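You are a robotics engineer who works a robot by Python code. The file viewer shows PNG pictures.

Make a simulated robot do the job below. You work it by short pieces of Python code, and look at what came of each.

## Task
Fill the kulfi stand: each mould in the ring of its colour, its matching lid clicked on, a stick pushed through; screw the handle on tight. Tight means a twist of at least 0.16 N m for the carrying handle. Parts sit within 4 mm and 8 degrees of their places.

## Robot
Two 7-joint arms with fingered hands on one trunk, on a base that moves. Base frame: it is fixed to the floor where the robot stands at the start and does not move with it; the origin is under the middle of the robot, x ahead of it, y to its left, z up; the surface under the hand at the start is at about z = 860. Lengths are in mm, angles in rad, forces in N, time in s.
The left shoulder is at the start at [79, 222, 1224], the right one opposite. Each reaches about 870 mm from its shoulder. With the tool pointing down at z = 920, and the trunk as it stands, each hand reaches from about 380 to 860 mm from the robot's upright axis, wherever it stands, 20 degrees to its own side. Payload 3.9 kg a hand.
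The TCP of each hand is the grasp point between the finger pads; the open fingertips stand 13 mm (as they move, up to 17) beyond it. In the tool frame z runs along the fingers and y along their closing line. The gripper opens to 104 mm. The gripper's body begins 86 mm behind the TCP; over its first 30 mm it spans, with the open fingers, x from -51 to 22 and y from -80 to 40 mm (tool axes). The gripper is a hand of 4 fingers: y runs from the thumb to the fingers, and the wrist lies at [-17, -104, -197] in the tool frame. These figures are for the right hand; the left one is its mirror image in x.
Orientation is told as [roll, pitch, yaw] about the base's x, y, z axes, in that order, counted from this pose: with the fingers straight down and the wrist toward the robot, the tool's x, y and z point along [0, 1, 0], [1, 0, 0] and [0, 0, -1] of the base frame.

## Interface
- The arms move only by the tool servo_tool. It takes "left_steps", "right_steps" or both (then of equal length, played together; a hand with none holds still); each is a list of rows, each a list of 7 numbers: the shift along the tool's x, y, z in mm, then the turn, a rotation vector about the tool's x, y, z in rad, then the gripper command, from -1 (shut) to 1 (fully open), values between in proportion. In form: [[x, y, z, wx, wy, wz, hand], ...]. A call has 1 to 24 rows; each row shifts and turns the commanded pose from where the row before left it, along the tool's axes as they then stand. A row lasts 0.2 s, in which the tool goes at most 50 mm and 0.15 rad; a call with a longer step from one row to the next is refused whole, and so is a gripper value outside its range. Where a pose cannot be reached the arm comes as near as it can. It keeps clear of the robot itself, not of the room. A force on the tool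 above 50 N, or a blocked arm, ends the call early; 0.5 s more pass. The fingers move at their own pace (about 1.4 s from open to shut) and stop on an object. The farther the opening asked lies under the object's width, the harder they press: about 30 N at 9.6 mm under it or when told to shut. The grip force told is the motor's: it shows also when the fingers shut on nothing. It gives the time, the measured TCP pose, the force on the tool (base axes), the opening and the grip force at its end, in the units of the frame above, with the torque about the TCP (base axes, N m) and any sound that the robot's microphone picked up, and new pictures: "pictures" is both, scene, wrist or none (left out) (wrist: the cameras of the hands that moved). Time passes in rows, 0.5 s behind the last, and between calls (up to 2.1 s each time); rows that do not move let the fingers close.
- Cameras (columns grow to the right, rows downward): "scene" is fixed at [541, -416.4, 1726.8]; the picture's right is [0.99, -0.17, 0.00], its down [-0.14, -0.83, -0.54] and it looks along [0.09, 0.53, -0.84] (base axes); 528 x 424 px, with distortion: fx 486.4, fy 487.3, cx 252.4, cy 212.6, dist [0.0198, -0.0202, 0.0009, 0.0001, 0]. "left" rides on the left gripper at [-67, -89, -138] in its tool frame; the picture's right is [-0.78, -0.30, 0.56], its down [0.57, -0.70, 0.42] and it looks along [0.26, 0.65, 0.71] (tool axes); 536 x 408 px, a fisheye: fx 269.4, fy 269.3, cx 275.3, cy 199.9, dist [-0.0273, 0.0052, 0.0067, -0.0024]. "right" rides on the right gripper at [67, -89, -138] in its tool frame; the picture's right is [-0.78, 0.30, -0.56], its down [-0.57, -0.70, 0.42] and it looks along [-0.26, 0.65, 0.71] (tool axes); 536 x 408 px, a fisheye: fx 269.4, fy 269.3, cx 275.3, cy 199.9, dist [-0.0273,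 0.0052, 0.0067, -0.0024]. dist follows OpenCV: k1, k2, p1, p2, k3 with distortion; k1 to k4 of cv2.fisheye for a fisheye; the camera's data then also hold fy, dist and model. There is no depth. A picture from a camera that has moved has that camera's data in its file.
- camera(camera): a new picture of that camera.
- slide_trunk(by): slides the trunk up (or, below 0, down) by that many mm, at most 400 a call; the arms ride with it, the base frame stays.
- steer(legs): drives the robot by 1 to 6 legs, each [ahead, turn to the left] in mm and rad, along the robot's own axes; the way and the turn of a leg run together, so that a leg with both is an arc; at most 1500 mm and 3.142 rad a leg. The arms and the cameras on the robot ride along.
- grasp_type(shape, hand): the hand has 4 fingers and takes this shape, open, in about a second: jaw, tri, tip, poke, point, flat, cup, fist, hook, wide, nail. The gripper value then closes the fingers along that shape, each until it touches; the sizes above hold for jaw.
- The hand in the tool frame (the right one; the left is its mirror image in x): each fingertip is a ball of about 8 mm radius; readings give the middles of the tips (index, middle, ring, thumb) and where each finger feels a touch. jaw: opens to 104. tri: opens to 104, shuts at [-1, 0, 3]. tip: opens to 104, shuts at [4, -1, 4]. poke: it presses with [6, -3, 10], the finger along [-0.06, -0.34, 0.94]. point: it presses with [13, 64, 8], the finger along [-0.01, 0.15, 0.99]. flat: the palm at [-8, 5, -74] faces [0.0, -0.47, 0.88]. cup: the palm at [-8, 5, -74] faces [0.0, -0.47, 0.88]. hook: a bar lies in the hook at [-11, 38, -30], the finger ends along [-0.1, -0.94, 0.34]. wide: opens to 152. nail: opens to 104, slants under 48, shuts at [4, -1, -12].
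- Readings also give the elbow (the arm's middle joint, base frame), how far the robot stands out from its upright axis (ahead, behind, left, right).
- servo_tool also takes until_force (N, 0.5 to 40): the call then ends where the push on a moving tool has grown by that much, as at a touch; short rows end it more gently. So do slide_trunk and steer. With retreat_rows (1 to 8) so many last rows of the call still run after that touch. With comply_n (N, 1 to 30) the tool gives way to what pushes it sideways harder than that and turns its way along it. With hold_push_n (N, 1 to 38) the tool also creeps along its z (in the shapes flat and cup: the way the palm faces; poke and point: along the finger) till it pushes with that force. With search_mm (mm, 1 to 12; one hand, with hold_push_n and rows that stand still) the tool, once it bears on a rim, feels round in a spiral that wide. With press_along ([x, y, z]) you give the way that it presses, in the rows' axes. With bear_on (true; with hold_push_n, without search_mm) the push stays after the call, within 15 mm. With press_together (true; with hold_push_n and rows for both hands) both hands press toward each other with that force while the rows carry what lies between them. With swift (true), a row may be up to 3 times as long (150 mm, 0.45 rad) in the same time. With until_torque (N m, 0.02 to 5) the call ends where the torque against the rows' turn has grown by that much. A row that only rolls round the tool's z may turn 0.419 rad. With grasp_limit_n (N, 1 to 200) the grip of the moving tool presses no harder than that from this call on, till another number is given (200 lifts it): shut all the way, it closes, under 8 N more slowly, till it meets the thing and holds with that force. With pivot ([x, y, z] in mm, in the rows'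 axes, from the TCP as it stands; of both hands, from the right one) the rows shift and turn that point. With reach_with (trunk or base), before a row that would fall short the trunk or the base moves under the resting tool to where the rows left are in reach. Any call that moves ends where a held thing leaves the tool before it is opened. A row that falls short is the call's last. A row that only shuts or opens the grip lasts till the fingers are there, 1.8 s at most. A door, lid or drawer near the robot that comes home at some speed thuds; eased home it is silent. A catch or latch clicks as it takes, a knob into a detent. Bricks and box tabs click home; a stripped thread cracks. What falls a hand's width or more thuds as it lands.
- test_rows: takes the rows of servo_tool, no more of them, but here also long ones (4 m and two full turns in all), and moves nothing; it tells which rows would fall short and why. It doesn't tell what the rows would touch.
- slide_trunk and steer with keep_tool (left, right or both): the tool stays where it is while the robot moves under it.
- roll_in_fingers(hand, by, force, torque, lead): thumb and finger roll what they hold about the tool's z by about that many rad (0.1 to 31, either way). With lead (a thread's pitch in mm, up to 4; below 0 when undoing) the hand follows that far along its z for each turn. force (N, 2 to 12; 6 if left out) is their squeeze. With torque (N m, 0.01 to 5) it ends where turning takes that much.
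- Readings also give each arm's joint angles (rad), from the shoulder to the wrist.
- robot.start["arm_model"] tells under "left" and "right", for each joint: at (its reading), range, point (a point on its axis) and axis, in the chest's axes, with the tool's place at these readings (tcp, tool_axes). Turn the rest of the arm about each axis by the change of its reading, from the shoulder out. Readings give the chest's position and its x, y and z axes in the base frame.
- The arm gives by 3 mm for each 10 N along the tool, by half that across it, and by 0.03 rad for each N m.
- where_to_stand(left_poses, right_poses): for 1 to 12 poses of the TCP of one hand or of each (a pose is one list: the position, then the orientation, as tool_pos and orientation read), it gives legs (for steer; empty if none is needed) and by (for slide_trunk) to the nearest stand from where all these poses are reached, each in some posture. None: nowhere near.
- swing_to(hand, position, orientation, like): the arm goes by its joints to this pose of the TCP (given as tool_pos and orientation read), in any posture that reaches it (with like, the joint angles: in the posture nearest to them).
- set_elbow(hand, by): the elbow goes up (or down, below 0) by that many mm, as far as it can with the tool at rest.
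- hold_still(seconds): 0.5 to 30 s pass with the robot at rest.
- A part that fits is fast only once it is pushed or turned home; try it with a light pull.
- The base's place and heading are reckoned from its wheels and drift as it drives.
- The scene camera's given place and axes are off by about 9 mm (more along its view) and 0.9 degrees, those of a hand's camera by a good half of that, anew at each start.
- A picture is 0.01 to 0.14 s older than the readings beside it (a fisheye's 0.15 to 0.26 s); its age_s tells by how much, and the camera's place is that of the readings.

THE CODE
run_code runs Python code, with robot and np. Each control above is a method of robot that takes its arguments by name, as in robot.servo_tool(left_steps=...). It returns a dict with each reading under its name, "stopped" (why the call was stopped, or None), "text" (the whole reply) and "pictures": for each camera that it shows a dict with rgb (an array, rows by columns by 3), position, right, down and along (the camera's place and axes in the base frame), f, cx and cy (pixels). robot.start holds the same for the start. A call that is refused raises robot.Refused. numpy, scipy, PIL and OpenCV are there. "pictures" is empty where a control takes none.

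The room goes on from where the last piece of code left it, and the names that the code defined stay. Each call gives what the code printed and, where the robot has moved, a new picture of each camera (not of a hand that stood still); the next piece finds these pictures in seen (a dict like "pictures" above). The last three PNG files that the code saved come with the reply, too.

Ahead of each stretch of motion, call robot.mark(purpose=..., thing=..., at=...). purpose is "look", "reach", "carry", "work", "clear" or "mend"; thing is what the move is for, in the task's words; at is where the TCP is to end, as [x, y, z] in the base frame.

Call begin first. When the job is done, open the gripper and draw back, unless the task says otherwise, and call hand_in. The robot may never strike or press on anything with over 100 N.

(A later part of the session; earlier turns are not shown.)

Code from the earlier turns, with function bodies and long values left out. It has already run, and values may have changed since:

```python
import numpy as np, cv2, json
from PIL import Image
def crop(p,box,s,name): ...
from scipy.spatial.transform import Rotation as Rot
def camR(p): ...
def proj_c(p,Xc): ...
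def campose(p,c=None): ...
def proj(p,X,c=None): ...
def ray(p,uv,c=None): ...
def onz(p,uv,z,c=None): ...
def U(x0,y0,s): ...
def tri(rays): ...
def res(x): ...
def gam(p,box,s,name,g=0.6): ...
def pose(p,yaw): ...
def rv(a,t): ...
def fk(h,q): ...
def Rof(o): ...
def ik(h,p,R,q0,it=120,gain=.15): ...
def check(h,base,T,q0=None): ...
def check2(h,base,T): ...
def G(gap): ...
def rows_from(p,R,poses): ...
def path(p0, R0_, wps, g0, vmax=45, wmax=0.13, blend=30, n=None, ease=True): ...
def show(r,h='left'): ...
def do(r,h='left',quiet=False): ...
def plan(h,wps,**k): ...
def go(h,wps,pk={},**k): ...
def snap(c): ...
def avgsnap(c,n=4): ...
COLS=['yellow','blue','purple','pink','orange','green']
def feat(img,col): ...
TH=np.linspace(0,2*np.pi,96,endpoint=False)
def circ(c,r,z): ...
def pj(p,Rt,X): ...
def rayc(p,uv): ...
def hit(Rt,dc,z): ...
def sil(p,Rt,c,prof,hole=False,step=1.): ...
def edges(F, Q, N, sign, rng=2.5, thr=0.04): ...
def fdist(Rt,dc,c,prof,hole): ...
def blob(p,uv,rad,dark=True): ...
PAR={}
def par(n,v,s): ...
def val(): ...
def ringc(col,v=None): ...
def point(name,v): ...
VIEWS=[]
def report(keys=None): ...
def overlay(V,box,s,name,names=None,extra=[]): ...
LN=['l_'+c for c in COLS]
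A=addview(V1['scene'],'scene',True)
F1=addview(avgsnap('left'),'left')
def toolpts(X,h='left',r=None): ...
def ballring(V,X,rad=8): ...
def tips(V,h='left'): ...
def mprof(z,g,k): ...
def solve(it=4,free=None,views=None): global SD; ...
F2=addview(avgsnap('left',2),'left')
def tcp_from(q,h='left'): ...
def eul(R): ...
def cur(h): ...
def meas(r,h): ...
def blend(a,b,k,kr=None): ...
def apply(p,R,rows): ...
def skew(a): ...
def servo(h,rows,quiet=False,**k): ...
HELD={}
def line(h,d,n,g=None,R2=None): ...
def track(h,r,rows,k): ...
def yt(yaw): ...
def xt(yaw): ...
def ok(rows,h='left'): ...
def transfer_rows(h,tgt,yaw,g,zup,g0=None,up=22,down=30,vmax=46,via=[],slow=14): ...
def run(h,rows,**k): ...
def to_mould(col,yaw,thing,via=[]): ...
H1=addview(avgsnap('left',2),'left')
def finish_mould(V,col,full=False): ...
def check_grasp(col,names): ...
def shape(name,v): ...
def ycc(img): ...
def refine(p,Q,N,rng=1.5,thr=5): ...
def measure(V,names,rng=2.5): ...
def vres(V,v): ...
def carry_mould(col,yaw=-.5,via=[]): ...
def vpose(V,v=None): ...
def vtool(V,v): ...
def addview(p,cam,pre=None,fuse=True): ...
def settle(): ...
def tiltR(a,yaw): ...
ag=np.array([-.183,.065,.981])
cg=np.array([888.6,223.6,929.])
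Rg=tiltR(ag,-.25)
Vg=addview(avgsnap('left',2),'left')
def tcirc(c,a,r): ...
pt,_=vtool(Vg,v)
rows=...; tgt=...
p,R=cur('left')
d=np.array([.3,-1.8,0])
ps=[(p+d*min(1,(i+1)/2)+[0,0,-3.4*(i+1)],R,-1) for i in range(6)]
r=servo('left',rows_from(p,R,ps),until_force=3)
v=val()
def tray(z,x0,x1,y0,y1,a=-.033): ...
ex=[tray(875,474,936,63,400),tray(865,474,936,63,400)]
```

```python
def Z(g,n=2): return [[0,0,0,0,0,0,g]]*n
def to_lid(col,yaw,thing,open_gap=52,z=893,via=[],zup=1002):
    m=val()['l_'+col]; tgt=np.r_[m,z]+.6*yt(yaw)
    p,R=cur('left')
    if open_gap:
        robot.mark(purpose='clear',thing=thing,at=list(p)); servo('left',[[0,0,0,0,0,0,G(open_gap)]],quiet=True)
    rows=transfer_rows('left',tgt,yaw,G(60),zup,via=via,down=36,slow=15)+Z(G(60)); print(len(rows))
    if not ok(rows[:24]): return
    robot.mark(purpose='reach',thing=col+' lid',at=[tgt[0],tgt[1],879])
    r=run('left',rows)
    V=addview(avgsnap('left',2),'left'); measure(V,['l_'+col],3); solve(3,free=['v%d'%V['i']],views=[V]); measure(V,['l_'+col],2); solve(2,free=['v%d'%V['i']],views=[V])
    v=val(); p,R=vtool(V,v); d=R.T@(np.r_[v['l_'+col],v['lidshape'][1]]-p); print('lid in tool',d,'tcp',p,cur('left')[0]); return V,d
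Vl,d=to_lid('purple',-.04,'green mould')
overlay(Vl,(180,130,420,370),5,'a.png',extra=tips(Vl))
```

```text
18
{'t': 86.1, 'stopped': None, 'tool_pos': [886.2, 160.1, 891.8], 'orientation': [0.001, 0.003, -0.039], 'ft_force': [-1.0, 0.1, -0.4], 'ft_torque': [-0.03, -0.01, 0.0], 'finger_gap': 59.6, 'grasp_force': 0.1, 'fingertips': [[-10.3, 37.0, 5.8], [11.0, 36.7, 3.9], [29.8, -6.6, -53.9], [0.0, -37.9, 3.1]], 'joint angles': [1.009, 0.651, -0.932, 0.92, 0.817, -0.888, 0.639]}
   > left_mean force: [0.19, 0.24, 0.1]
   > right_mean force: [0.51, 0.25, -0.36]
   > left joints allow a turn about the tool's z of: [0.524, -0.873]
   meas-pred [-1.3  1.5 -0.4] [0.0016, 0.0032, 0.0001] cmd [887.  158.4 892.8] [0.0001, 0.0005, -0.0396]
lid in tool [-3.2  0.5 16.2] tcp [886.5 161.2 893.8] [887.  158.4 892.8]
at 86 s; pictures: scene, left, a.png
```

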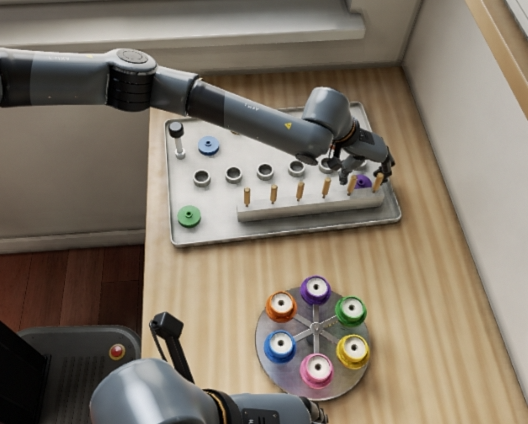

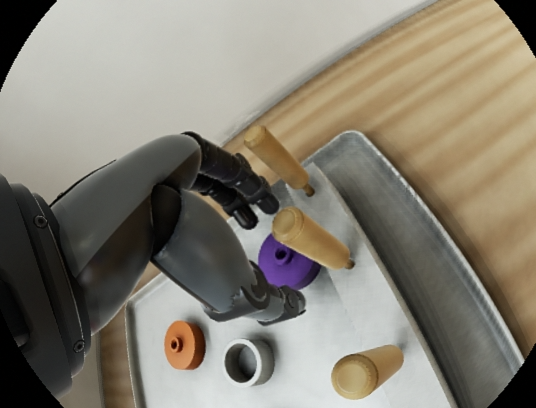

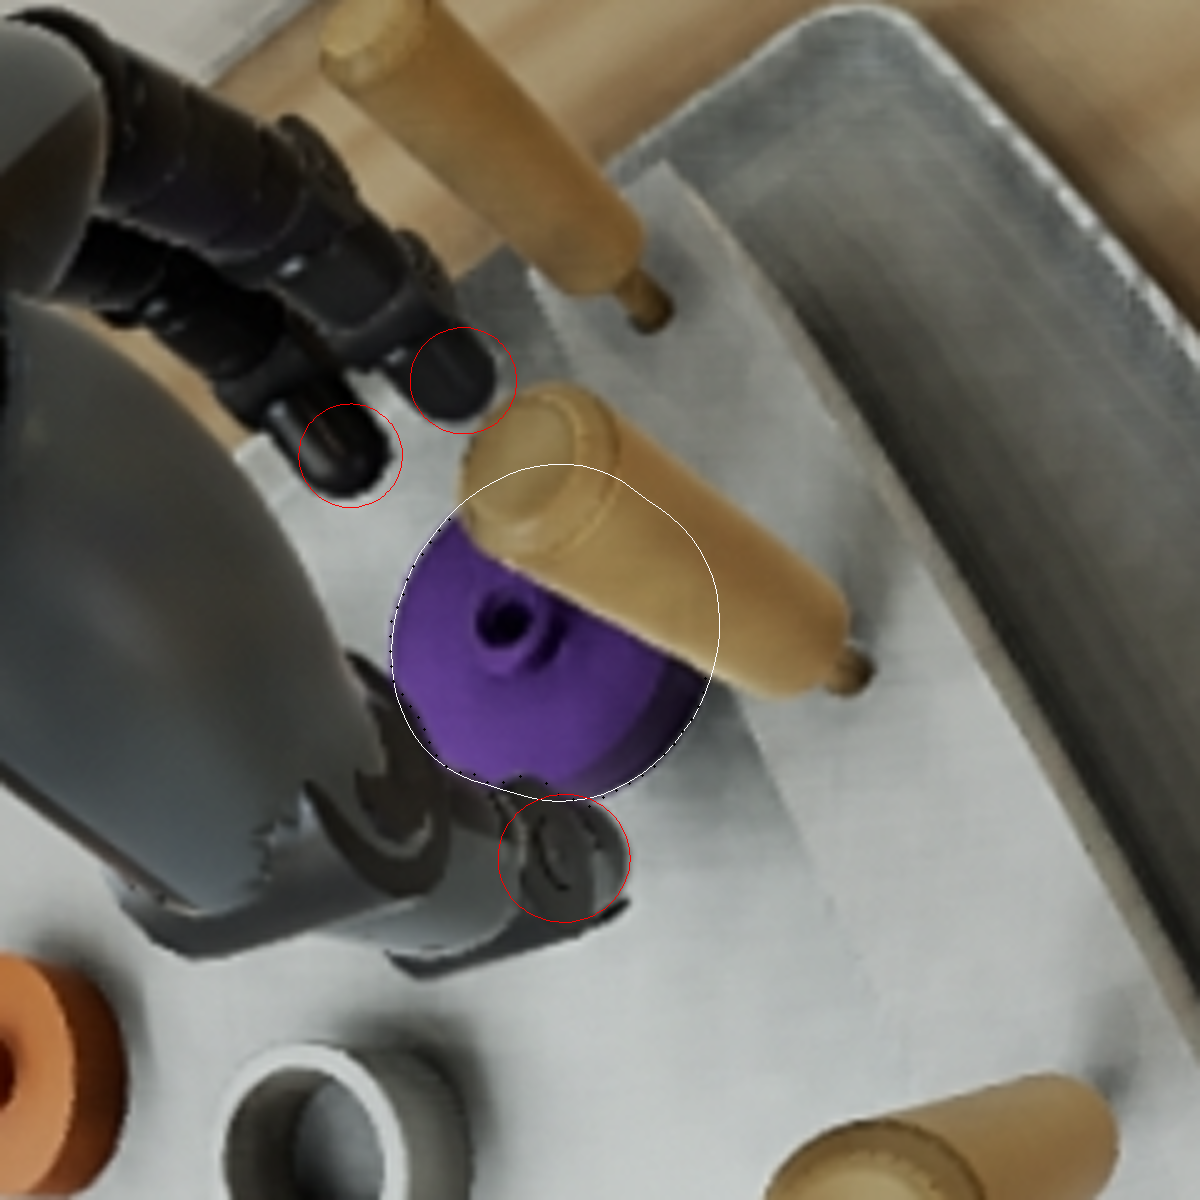

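```python
VIEWS[:]=[X for X in VIEWS if X is not Vl]; VST=[Vl]
p,R=cur('left'); d=np.array([.5,-2.2,0]); zs=[-4,-8,-11,-13,-15,-17,-19]
rows=rows_from(p,R,[(p+d*min(1,(i+1)/2)+[0,0,z],R,G(60)) for i,z in enumerate(zs)])
robot.mark(purpose='reach',thing='purple lid',at=[887,158,878])
r=servo('left',rows,until_force=2.5)
```

```text
{'t': 88.2, 'stopped': "stopped in row 7 (left hand): the force on the tool changed by as much as was asked; the commanded pose now lies on the row's line, as far along as the tool got", 'tool_pos': [888.1, 157.3, 876.7], 'orientation': [0.001, 0.001, -0.039], 'ft_force': [-1.2, 0.0, 0.5], 'ft_torque': [0.0, -0.03, -0.01], 'finger_gap': 59.1, 'grasp_force': 0.0, 'fingertips': [[-9.4, 38.2, 3.7], [10.9, 38.8, 3.4], [29.8, -6.6, -53.9], [0.0, -37.9, 3.1]], 'joint angles': [1.007, 0.614, -0.941, 0.86, 0.808, -0.85, 0.634]}
   > left_touch: [-, [11.0, 36.3, 12.9], -, -]
   > left joints allow a turn about the tool's z of: [0.349, -0.698]
   > stopped in row 7 (left hand): the force on the tool changed by as much as was asked; the commanded pose now lies on the row's line, as far along as the tool got
   meas-pred [0.2 0.7 3.5] [0.0008, -0.0002, 0.0005] cmd [887.6 156.5 877.3] [0.0003, 0.0005, -0.0395]
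at 88 s; pictures: scene, left
```

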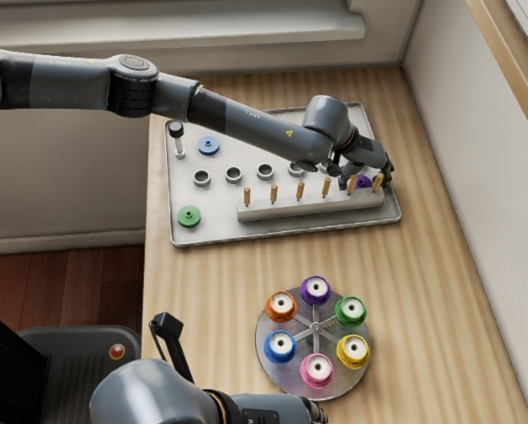

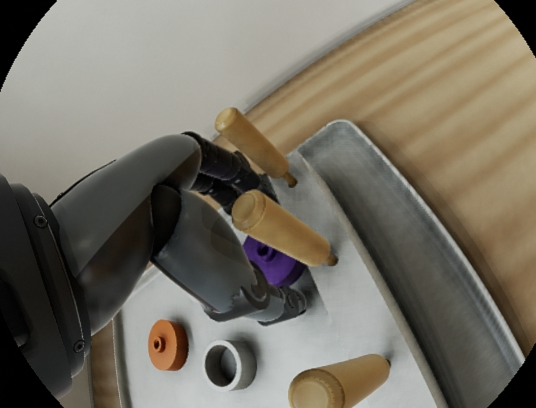

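```python
def pc(col,v=None):
    v=v or val(); return np.r_[ringc(col,v)[:2]+v['p_'+col],v['stand'][2]+v['pz'][0]]
def carry_lid(col,yaw,zup=1005,via=[],hover=9,force=25):
    robot.mark(purpose='reach',thing=col+' lid',at=list(cur('left')[0]))
    r=servo('left',[[0,0,0,0,0,0,-1]],grasp_limit_n=force,quiet=True); print(r['left_finger_gap'],r['left_grasp_force'],r['left_fingertips'],r.get('left_touch'),r['left_ft_force'])
    if not 32<r['left_finger_gap']<48: return
    c=pc(col); tgt=c+[0,0,13+hover]+.6*yt(yaw)
    rows=transfer_rows('left',tgt,yaw,-1,zup,up=20,down=14,slow=8,via=via)+Z(-1); print(len(rows))
    if not ok(rows[:24]): return
    robot.mark(purpose='carry',thing=col+' lid',at=[tgt[0],tgt[1],c[2]+3])
    r=run('left',rows)
    V=addview(avgsnap('left',3),'left'); pn='hl'+col; par(pn,[.3,-.6,0],[1,1,.5]); HELD[pn]=('l',V,pn)
    return V
V=carry_lid('purple',-.5,zup=1015)
measure(V,['hlpurple_purple','pi_blue','pi_pink','pi_yellow','pi_orange','pi_green'],3)
overlay(V,(200,80,510,360),4,'a.png')
Xr=avgsnap('right',3); crop(Xr,(30,70,190,230),7,'b.png')
```

```text
36.2 25.4 [[-9.4, 26.2, 3.6], [11.2, 27.3, 4.3], [30.4, -6.6, -60.3], [0.4, -27.9, 3.4]] [[-7.1, 21.2, 4.0], [8.5, 23.0, 4.0], None, [1.3, -22.6, 2.9]] [-0.1, -0.7, 0.8]
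17
{'t': 93.5, 'stopped': None, 'tool_pos': [718.8, -88.4, 968.8], 'orientation': [-0.001, 0.0, -0.496], 'ft_force': [0.0, -0.4, -0.3], 'ft_torque': [0.0, -0.01, 0.0], 'finger_gap': 35.6, 'grasp_force': 25.5, 'fingertips': [[-9.4, 26.2, 3.6], [11.2, 27.3, 4.3], [30.9, -3.5, -63.5], [-0.3, -28.1, 2.8]], 'joint angles': [0.998, 0.614, -0.986, 1.641, 0.716, -1.201, 0.801]}
   > left_mean force: [-0.16, -0.56, -0.41]
   > left_touch: [[-7.0, 22.0, 3.7], [9.0, 23.1, 4.1], -, [-1.1, -23.3, 2.7]]
   > right_mean force: [-0.44, 0.26, 0.19]
   > left joints allow a turn about the tool's z of: [1.571, -1.92]
   meas-pred [-0.5 -0.5  1.2] [-0.0003, -0.0, 0.0035] cmd [719.7 -87.5 968.8] [-0.0003, -0.0, -0.4996]
at 94 s; pictures: scene, left, a.png, b.png
```

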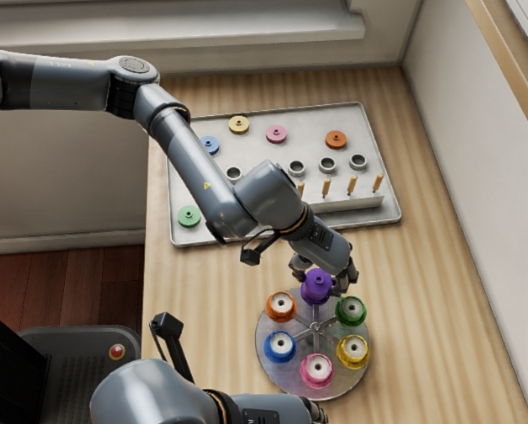

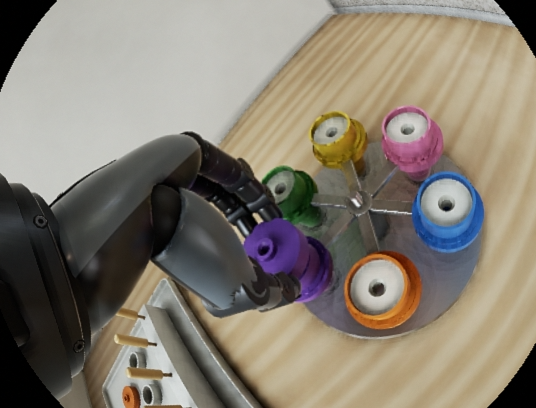

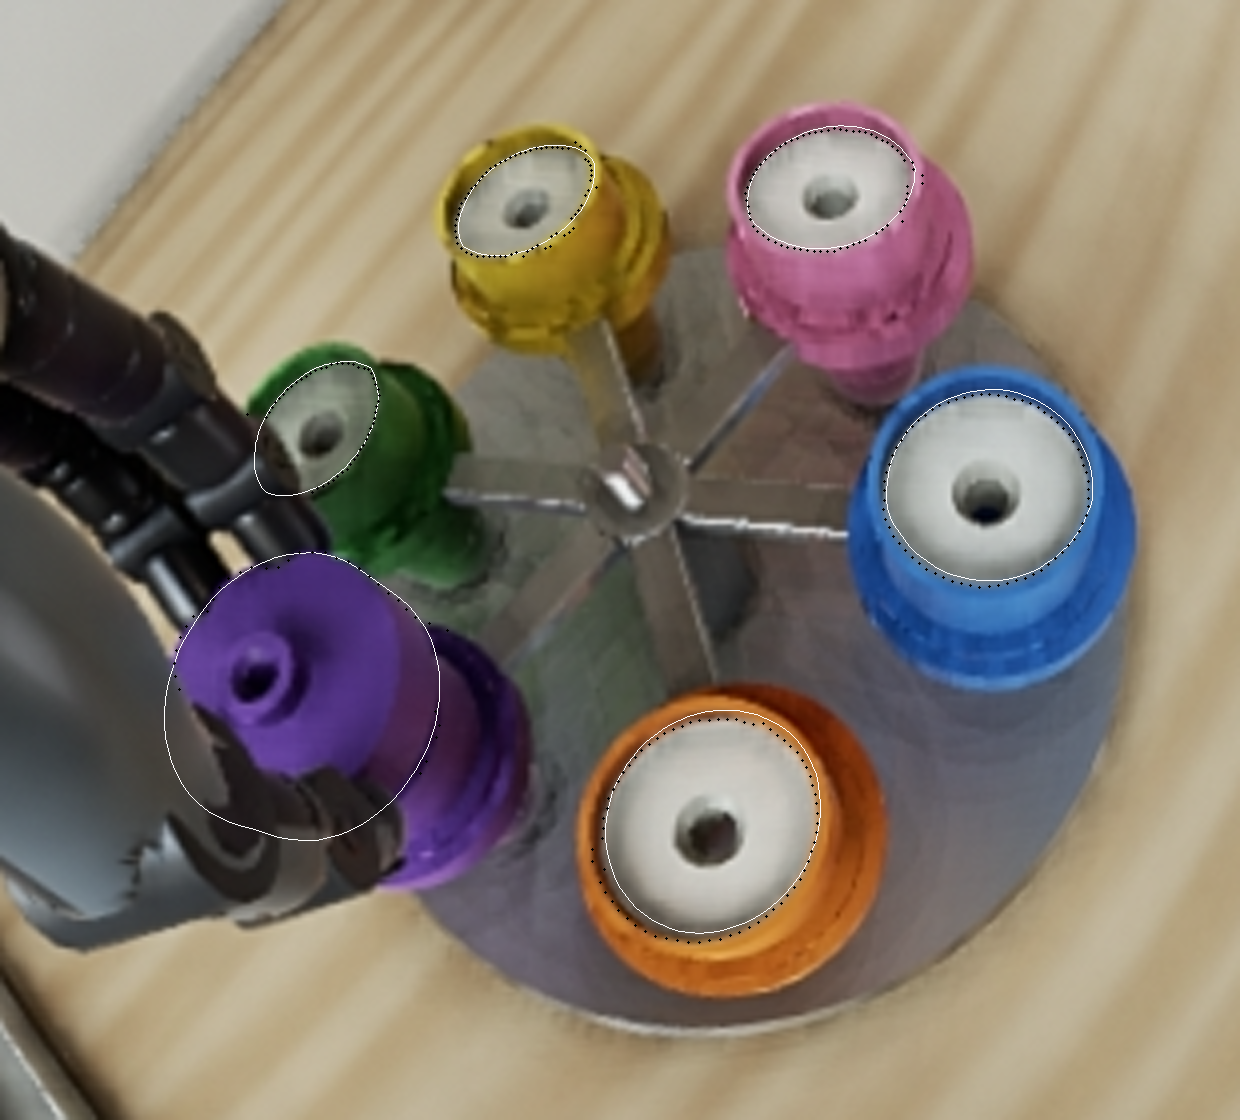

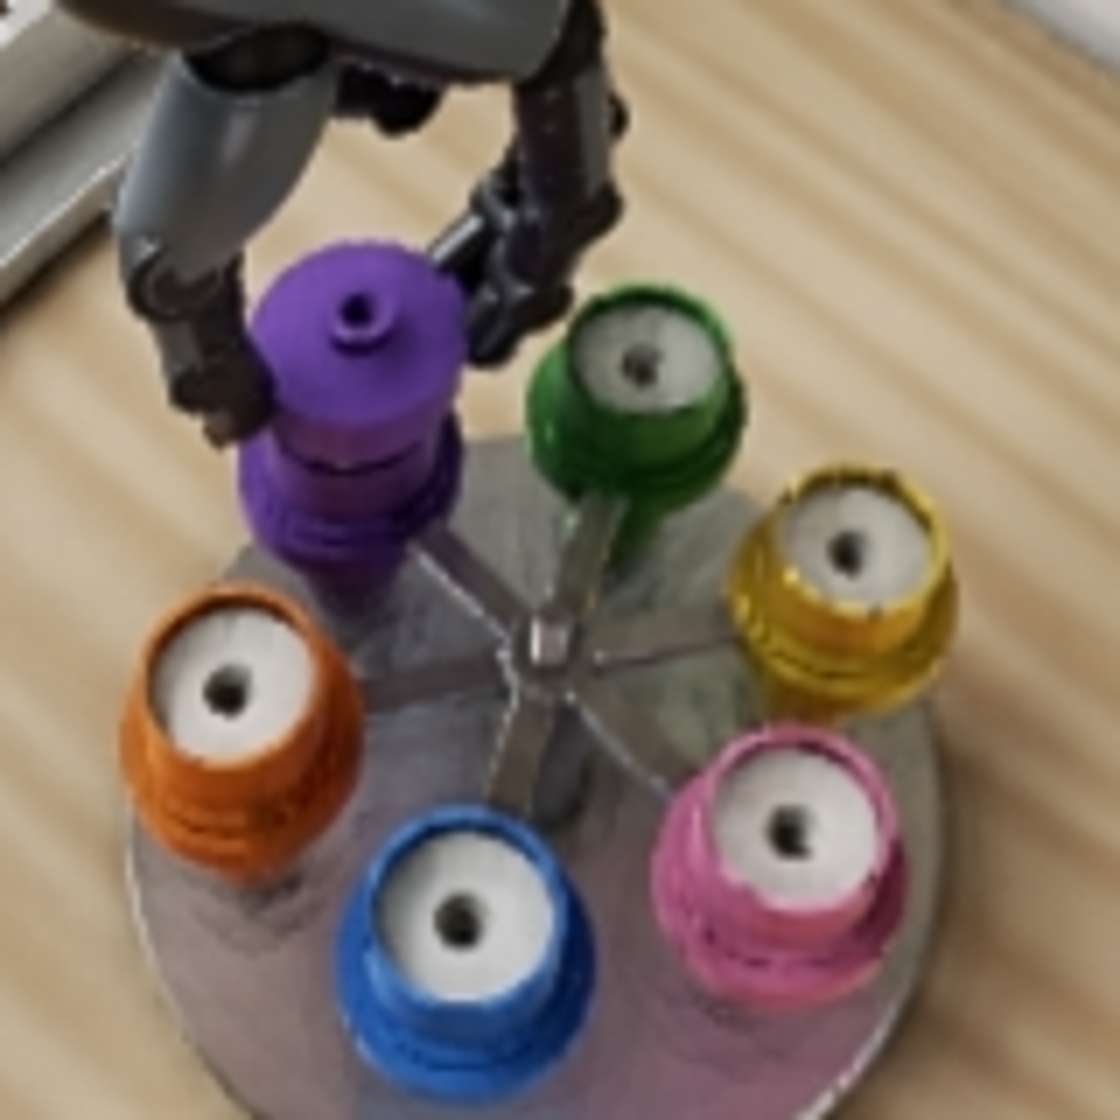

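```python
v=val(); zl=v['lidshape'][1]
def tile(items,s=14,half=20,name='a.png',cols=3,g=.7):
    ims=[]
    for X,c,ex in items:
        Rt=vpose(X); u=pj(X['p'],Rt,c)[0]; x0,y0=int(round(u[0]))-half,int(round(u[1]))-half
        im=np.pad((np.clip(X['p']['rgb'],0,255)/255.)**g*255,((100,100),(100,100),(0,0)))[y0+100:y0+100+2*half,x0+100:x0+100+2*half].astype(np.uint8)
        im=cv2.resize(im,None,fx=s,fy=s,interpolation=cv2.INTER_CUBIC)
        for P in ex:
            q=((pj(X['p'],Rt,P)+.5-[x0,y0])*s-.5).round().astype(np.int32)
            if len(q)>50:
                for a in q[::2]: cv2.circle(im,tuple(map(int,a)),1,(255,0,0),-1)
            else: cv2.polylines(im,[q],False,(255,0,0),1)
        ims.append(im)
    while len(ims)%cols: ims.append(np.zeros_like(ims[0]))
    Image.fromarray(np.vstack([np.hstack(ims[i:i+cols]) for i in range(0,len(ims),cols)])).save(name)
def boss(c,z,h=6,ro=7,ri=4): return [circ(c,ro,z+h),circ(c,ri,z+h),circ(c,24,z)]
solve(3,free=['v%d'%V['i'],'hlpurple','p_orange','p_green'],views=[V]); v=val(); c=shape('hlpurple_purple',v)[0]
print(v['hlpurple'],pc('purple')-c,vtool(V,v)[0],v['p_orange'],v['p_green'])
tile([(X,np.r_[v['l_'+k],zl+5],boss(v['l_'+k],zl)) for X,k in ((F2,'green'),(F2,'blue'),(F1,'yellow'),(H1,'green'),(Vg,'orange'))]+[(V,c+[0,0,5],boss(c,c[2]))],s=12,half=20)
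```

```text
[ 0.6 -0.6 -0.2] [  0.3   0.9 -22.8] [719.1 -88.7 969. ] [-0.5  0.5] [-0.8 -0.2]
at 94 s; pictures: a.png
```

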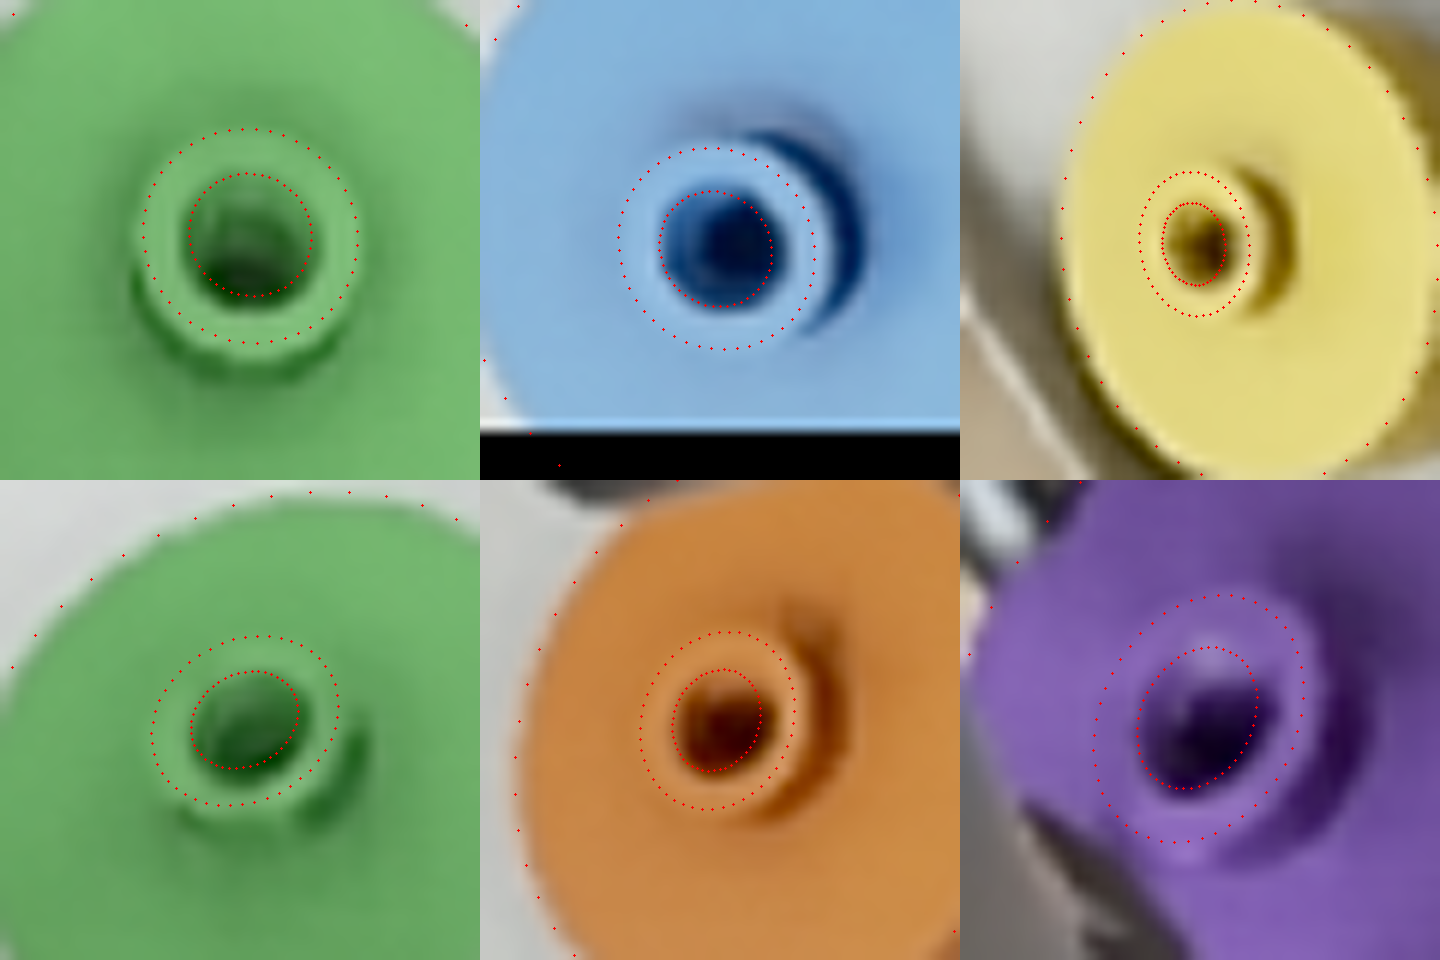

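```python
def lower_lid(col,d,force=5,depth=23):
    p,R=cur('left'); d=np.r_[d[:2],0]; zs=np.r_[-3.5,np.linspace(-7,-depth,7)]
    robot.mark(purpose='carry',thing=col+' lid',at=[p[0]+d[0],p[1]+d[1],950])
    return servo('left',rows_from(p,R,[(p+d+[0,0,z],R,-1) for z in zs]),until_force=force)
r=lower_lid('purple',pc('purple')-c)
crop(avgsnap('left',2),(220,190,360,330),7,'a.png')
```

```text
{'t': 96.0, 'stopped': "stopped in row 8 (left hand): the force on the tool changed by as much as was asked; the commanded pose now lies on the row's line, as far along as the tool got", 'tool_pos': [719.6, -87.6, 947.7], 'orientation': [-0.001, -0.002, -0.496], 'ft_force': [0.0, -0.2, 0.4], 'ft_torque': [0.0, -0.06, 0.0], 'finger_gap': 35.1, 'grasp_force': 25.0, 'fingertips': [[-9.4, 26.2, 3.6], [11.2, 27.3, 4.3], [30.9, -3.5, -63.5], [0.1, -28.2, 2.9]], 'joint angles': [0.97, 0.604, -1.002, 1.616, 0.684, -1.164, 0.801]}
   > left_touch: [[-7.4, 21.8, 4.7], [8.9, 22.9, 3.6], -, [0.1, -23.0, 2.6]]
   > left joints allow a turn about the tool's z of: [1.571, -1.92]
   > heard: snap
   > stopped in row 8 (left hand): the force on the tool changed by as much as was asked; the commanded pose now lies on the row's line, as far along as the tool got
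   meas-pred [-0.9 -1.3  3.4] [-0.001, -0.001, 0.0027] cmd [719.7 -87.1 949.2] [-0.0003, -0.0002, -0.4993]
at 96 s; pictures: scene, left, a.png
```

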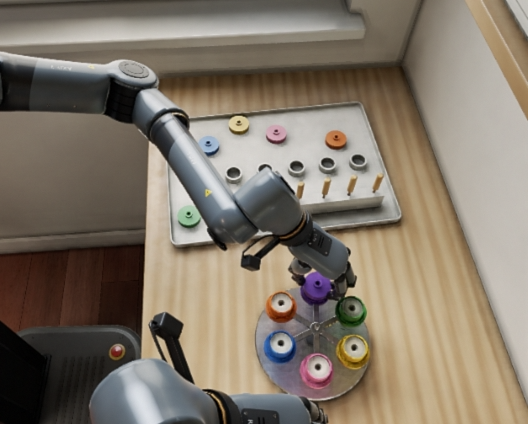

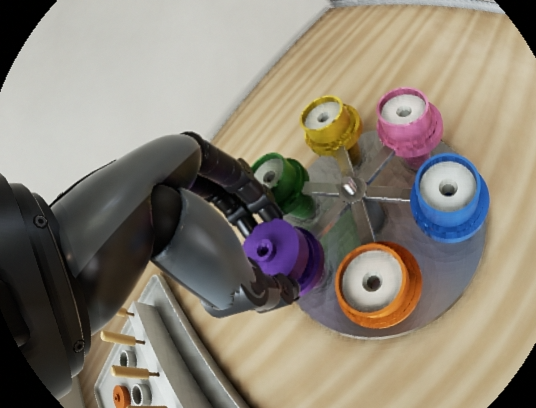

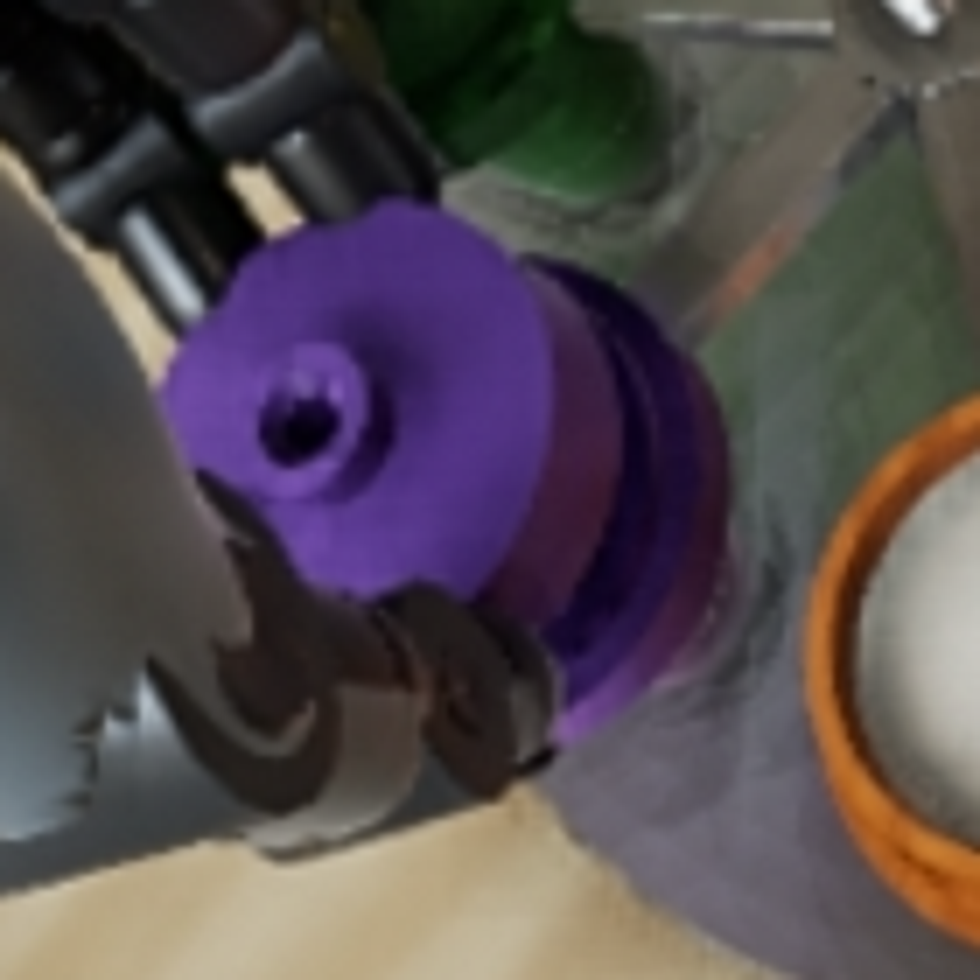

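```python
def down_to_lid(col,V,d):
    p,R=cur('left'); v=val(); pt,Rt_=vtool(V,v); e=np.r_[v['l_'+col],0]+.6*R[:,1]-pt; e[2]=0
    if np.linalg.norm(e)>5: print('too far',e); return
    zs=[-5,-10,-13,-15,-17,-19]
    rows=rows_from(p,R,[(p+.85*e*min(1,(i+1)/2)+[0,0,z],R,G(60)) for i,z in enumerate(zs)])
    robot.mark(purpose='reach',thing=col+' lid',at=[*map(float,v['l_'+col]),877])
    r=servo('left',rows,until_force=2,quiet=True); print(r['left_tool_pos'],r['left_ft_force'],r.get('left_touch'),bool(r['stopped']))
    return r if abs(r['left_tool_pos'][2]-877)<2.2 else None
def lid_offset(V,col,others,free=[]):
    pn='hl'+col
    for k in range(2):
        measure(V,[pn+'_'+col]+others,3 if k==0 else 2); solve(2,free=['v%d'%V['i'],pn]+free,views=[V])
    v=val(); c=shape(pn+'_'+col,v)[0]; print('held',v[pn],'offset',pc(col)-c,'tcp',vtool(V,v)[0]); return pc(col)-c
_shape2=shape
def shape(name,v):
    k,col=name.split('_')
    if k=='pl': g=v['lidshape']; z=v['stand'][2]+v['plz'][0]; return ringc(col,v)[:2]+v['q_'+col],[(g[0],z),(g[0],z-g[2])],False
    return _shape2(name,v)
Vl,d=to_lid('orange',-.15,'purple lid',open_gap=50)
if down_to_lid('orange',Vl,d):
    V=carry_lid('orange',-.55)
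    d=lid_offset(V,'orange',['pi_blue','pi_pink','pi_yellow'])
    c=shape('hlorange_orange',val())[0]
    overlay(V,(200,80,450,330),5,'a.png',extra=boss(c,c[2],5,7.5,4.5)[:2])
```

```text
20
{'t': 101.6, 'stopped': None, 'tool_pos': [869.3, 289.8, 894.7], 'orientation': [-0.002, 0.0, -0.148], 'ft_force': [0.1, -0.1, -0.2], 'ft_torque': [0.02, -0.04, 0.01], 'finger_gap': 58.8, 'grasp_force': 0.0, 'fingertips': [[-9.8, 36.7, 3.8], [11.2, 36.5, 4.4], [30.1, -6.5, -53.9], [-0.4, -37.9, 2.7]], 'joint angles': [0.871, 0.855, -0.759, 0.972, 1.049, -0.838, 0.22]}
   > left_mean force: [0.39, 0.34, 0.04]
   > right_mean force: [-0.45, 0.12, 0.2]
   > left joints allow a turn about the tool's z of: [0.349, -1.222]
   meas-pred [ 0.3 -0.6  1.1] [-0.0028, -0.0003, 0.0024] cmd [868.7 290.5 893.4] [0.0, -0.0002, -0.1499]
lid in tool [ 0.4 -1.4 16.7] tcp [869.4 290.1 894.4] [868.7 290.5 893.4]
[869.4, 291.5, 876.3] [-0.1, -0.1, 0.2] [None, [10.9, 37.3, 12.9], None, None] True
42.7 0.8 [[-8.9, 27.7, 3.6], [11.5, 27.2, 3.1], [30.1, -6.5, -53.9], [0.3, -31.2, 2.3]] [[-6.7, 20.7, 4.1], [8.8, 20.6, 4.1], None, [-0.3, -27.6, 6.1]] [-0.1, -0.1, 1.6]
20
{'t': 108.6, 'stopped': None, 'tool_pos': [654.3, -104.1, 968.8], 'orientation': [-0.001, 0.001, -0.553], 'ft_force': [-0.5, 0.0, -0.3], 'ft_torque': [0.0, -0.02, 0.04], 'finger_gap': 35.4, 'grasp_force': 24.9, 'fingertips': [[-8.7, 27.0, 5.3], [10.2, 25.8, 3.1], [29.8, -5.3, -63.9], [-0.4, -28.9, 2.3]], 'joint angles': [0.923, 0.635, -1.0, 1.855, 0.641, -1.283, 0.88]}
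   > left_mean force: [-0.22, 0.13, -0.26]
   > left_touch: [[-7.7, 22.3, 4.4], [9.2, 20.6, 2.7], -, [-0.3, -23.1, 3.1]]
   > right_mean force: [0.32, -0.35, -0.02]
   > left joints allow a turn about the tool's z of: [2.269, -2.443]
   meas-pred [ 0.9  1.2 -0. ] [-0.0013, 0.001, -0.0025] cmd [ 653.  -105.7  968.4] [-0.0003, 0.0001, -0.5502]
held [-0.7 -0.7 -0.1] offset [ -0.1  -0.6 -23. ] tcp [ 653.3 -105.   969.2]
at 109 s; pictures: scene, left, a.png
```

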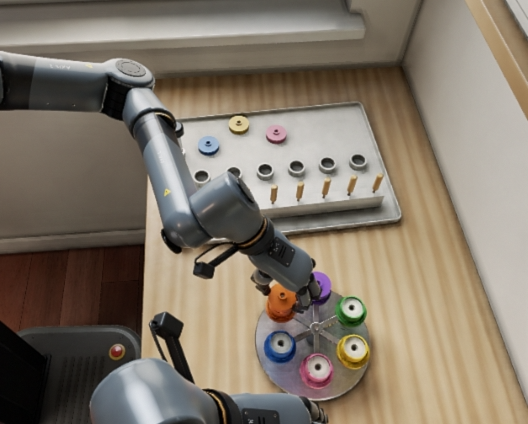

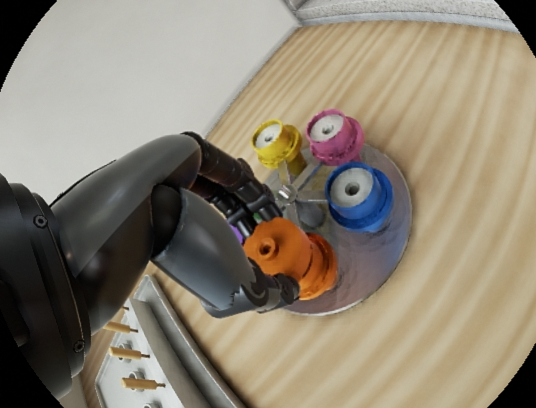

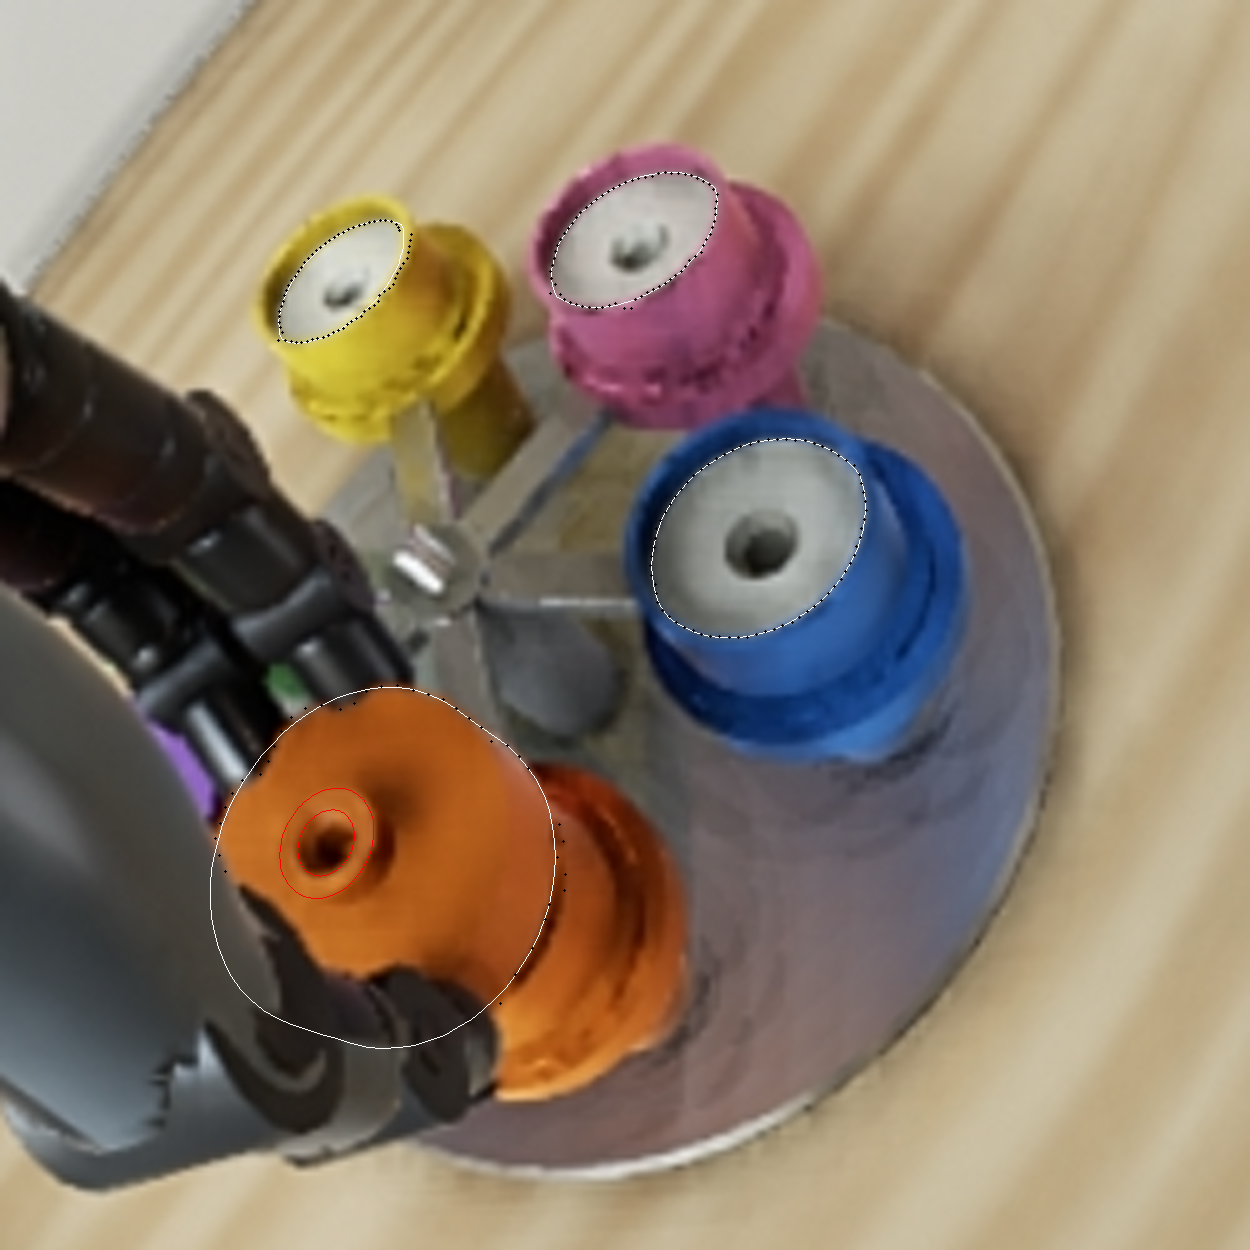

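```python
def carry_lid(col,yaw,zup=1005,via=[],hover=9,force=25):
    robot.mark(purpose='reach',thing=col+' lid',at=list(cur('left')[0]))
    r=servo('left',[[0,0,0,0,0,0,-1]],grasp_limit_n=force,quiet=True)
    if r['left_grasp_force']<15: r=servo('left',Z(-1,1),quiet=True)
    print(r['left_finger_gap'],r['left_grasp_force'],r['left_fingertips'],r.get('left_touch'),r['left_ft_force'])
    if not 32<r['left_finger_gap']<44: return
    c=pc(col); tgt=c+[0,0,13+hover]+.6*yt(yaw)
    rows=transfer_rows('left',tgt,yaw,-1,zup,up=20,down=14,slow=8,via=via)+Z(-1); print(len(rows))
    if not ok(rows[:24]): return
    robot.mark(purpose='carry',thing=col+' lid',at=[tgt[0],tgt[1],c[2]+3])
    r=run('left',rows)
    V=addview(avgsnap('left',3),'left'); pn='hl'+col; par(pn,[.3,-.6,0],[1,1,.5]); HELD[pn]=('l',V,pn)
    return V
par('plz',[22.5],2)
for c_ in COLS: par('q_'+c_,PAR['p_'+c_][0],.8)
r=lower_lid('orange',d)
if 'snap' in r['text']:
    Vl,d=to_lid('pink',-.3,'orange lid',open_gap=50)
    if down_to_lid('pink',Vl,d):
        V=carry_lid('pink',-.6)
        d=lid_offset(V,'pink',['pi_blue','pl_purple','pi_green'],['q_purple'])
        c=shape('hlpink_pink',val())[0]
        overlay(V,(150,170,400,408),5,'a.png',extra=boss(c,c[2],5,7.5,4.5)[:2])
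```

```text
{'t': 110.9, 'stopped': "stopped in row 8 (left hand): the force on the tool changed by as much as was asked; the commanded pose now lies on the row's line, as far along as the tool got", 'tool_pos': [653.0, -104.8, 949.2], 'orientation': [-0.001, 0.0, -0.553], 'ft_force': [-0.3, 0.1, 0.6], 'ft_torque': [-0.01, 0.0, 0.04], 'finger_gap': 35.3, 'grasp_force': 25.1, 'fingertips': [[-8.7, 27.0, 5.3], [10.7, 26.1, 3.9], [29.8, -5.3, -63.9], [-0.4, -28.9, 2.3]], 'joint angles': [0.897, 0.62, -1.021, 1.833, 0.602, -1.25, 0.885]}
   > left_touch: [[-7.6, 23.3, 4.2], [9.1, 21.0, 3.4], -, [-0.1, -23.7, 3.2]]
   > left joints allow a turn about the tool's z of: [2.269, -1.222]
   > heard: snap
   > stopped in row 8 (left hand): the force on the tool changed by as much as was asked; the commanded pose now lies on the row's line, as far along as the tool got
   meas-pred [ 0.1 -0.2  3.9] [-0.0023, -0.0009, -0.0025] cmd [ 652.9 -106.4  949.3] [-0.0004, -0.0002, -0.5504]
21
{'t': 116.6, 'stopped': None, 'tool_pos': [734.7, 327.7, 892.7], 'orientation': [0.004, 0.002, -0.298], 'ft_force': [0.6, 0.8, 0.1], 'ft_torque': [0.04, -0.02, -0.03], 'finger_gap': 58.9, 'grasp_force': 0.0, 'fingertips': [[-9.9, 37.4, 4.0], [11.7, 37.6, 4.5], [29.4, -6.8, -54.4], [0.0, -37.7, 3.2]], 'joint angles': [0.356, 1.272, -0.539, 1.667, 1.121, -0.791, 0.274]}
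   > left_mean force: [0.25, 0.07, -0.09]
   > right_mean force: [-0.15, -0.11, -0.45]
   > left joints allow a turn about the tool's z of: [1.396, -2.793]
   meas-pred [-1.4 -1.7  0.7] [0.004, 0.0009, 0.0019] cmd [735.5 329.4 893.4] [0.0005, 0.0003, -0.2994]
lid in tool [ 1.9  0.3 15.8] tcp [734.6 328.2 893.4] [735.5 329.4 893.4]
[736.3, 331.9, 876.9] [0.5, 0.3, 0.5] [None, [9.6, 36.8, 13.2], None, None] True
36.4 25.2 [[-8.7, 26.9, 3.9], [10.9, 26.9, 3.1], [30.4, -7.4, -59.0], [0.4, -27.3, 2.3]] [[-7.3, 23.5, 4.3], [10.3, 22.6, 3.9], None, [0.7, -22.9, 2.7]] [0.4, 0.2, 0.8]
23
{'t': 125.0, 'stopped': None, 'tool_pos': [688.4, -221.2, 968.1], 'orientation': [-0.002, -0.004, -0.603], 'ft_force': [-0.5, 0.5, 0.8], 'ft_torque': [-0.01, -0.02, -0.01], 'finger_gap': 35.2, 'grasp_force': 25.3, 'fingertips': [[-8.7, 26.9, 3.9], [10.9, 26.9, 3.1], [30.3, -5.2, -63.3], [0.0, -28.1, 2.9]], 'joint angles': [1.148, 0.291, -1.073, 1.377, 0.682, -1.18, 0.817]}
   > left_mean force: [0.23, 0.26, -0.32]
   > left_touch: [[-7.3, 23.1, 3.9], [8.9, 23.5, 3.3], -, [0.9, -21.7, 3.5]]
   > right_mean force: [-0.2, 0.52, 0.0]
   > left joints allow a turn about the tool's z of: [1.222, -1.047]
   meas-pred [-0.8  0.1 -0.6] [-0.004, -0.0021, -0.0037] cmd [ 688.4 -221.7  968.2] [0.0001, -0.0003, -0.6007]
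held [-1.1 -0.6 -0.1] offset [  1.    0.6 -22.5] tcp [ 688.5 -221.5  968.8]
at 125 s; pictures: scene, left, a.png
```

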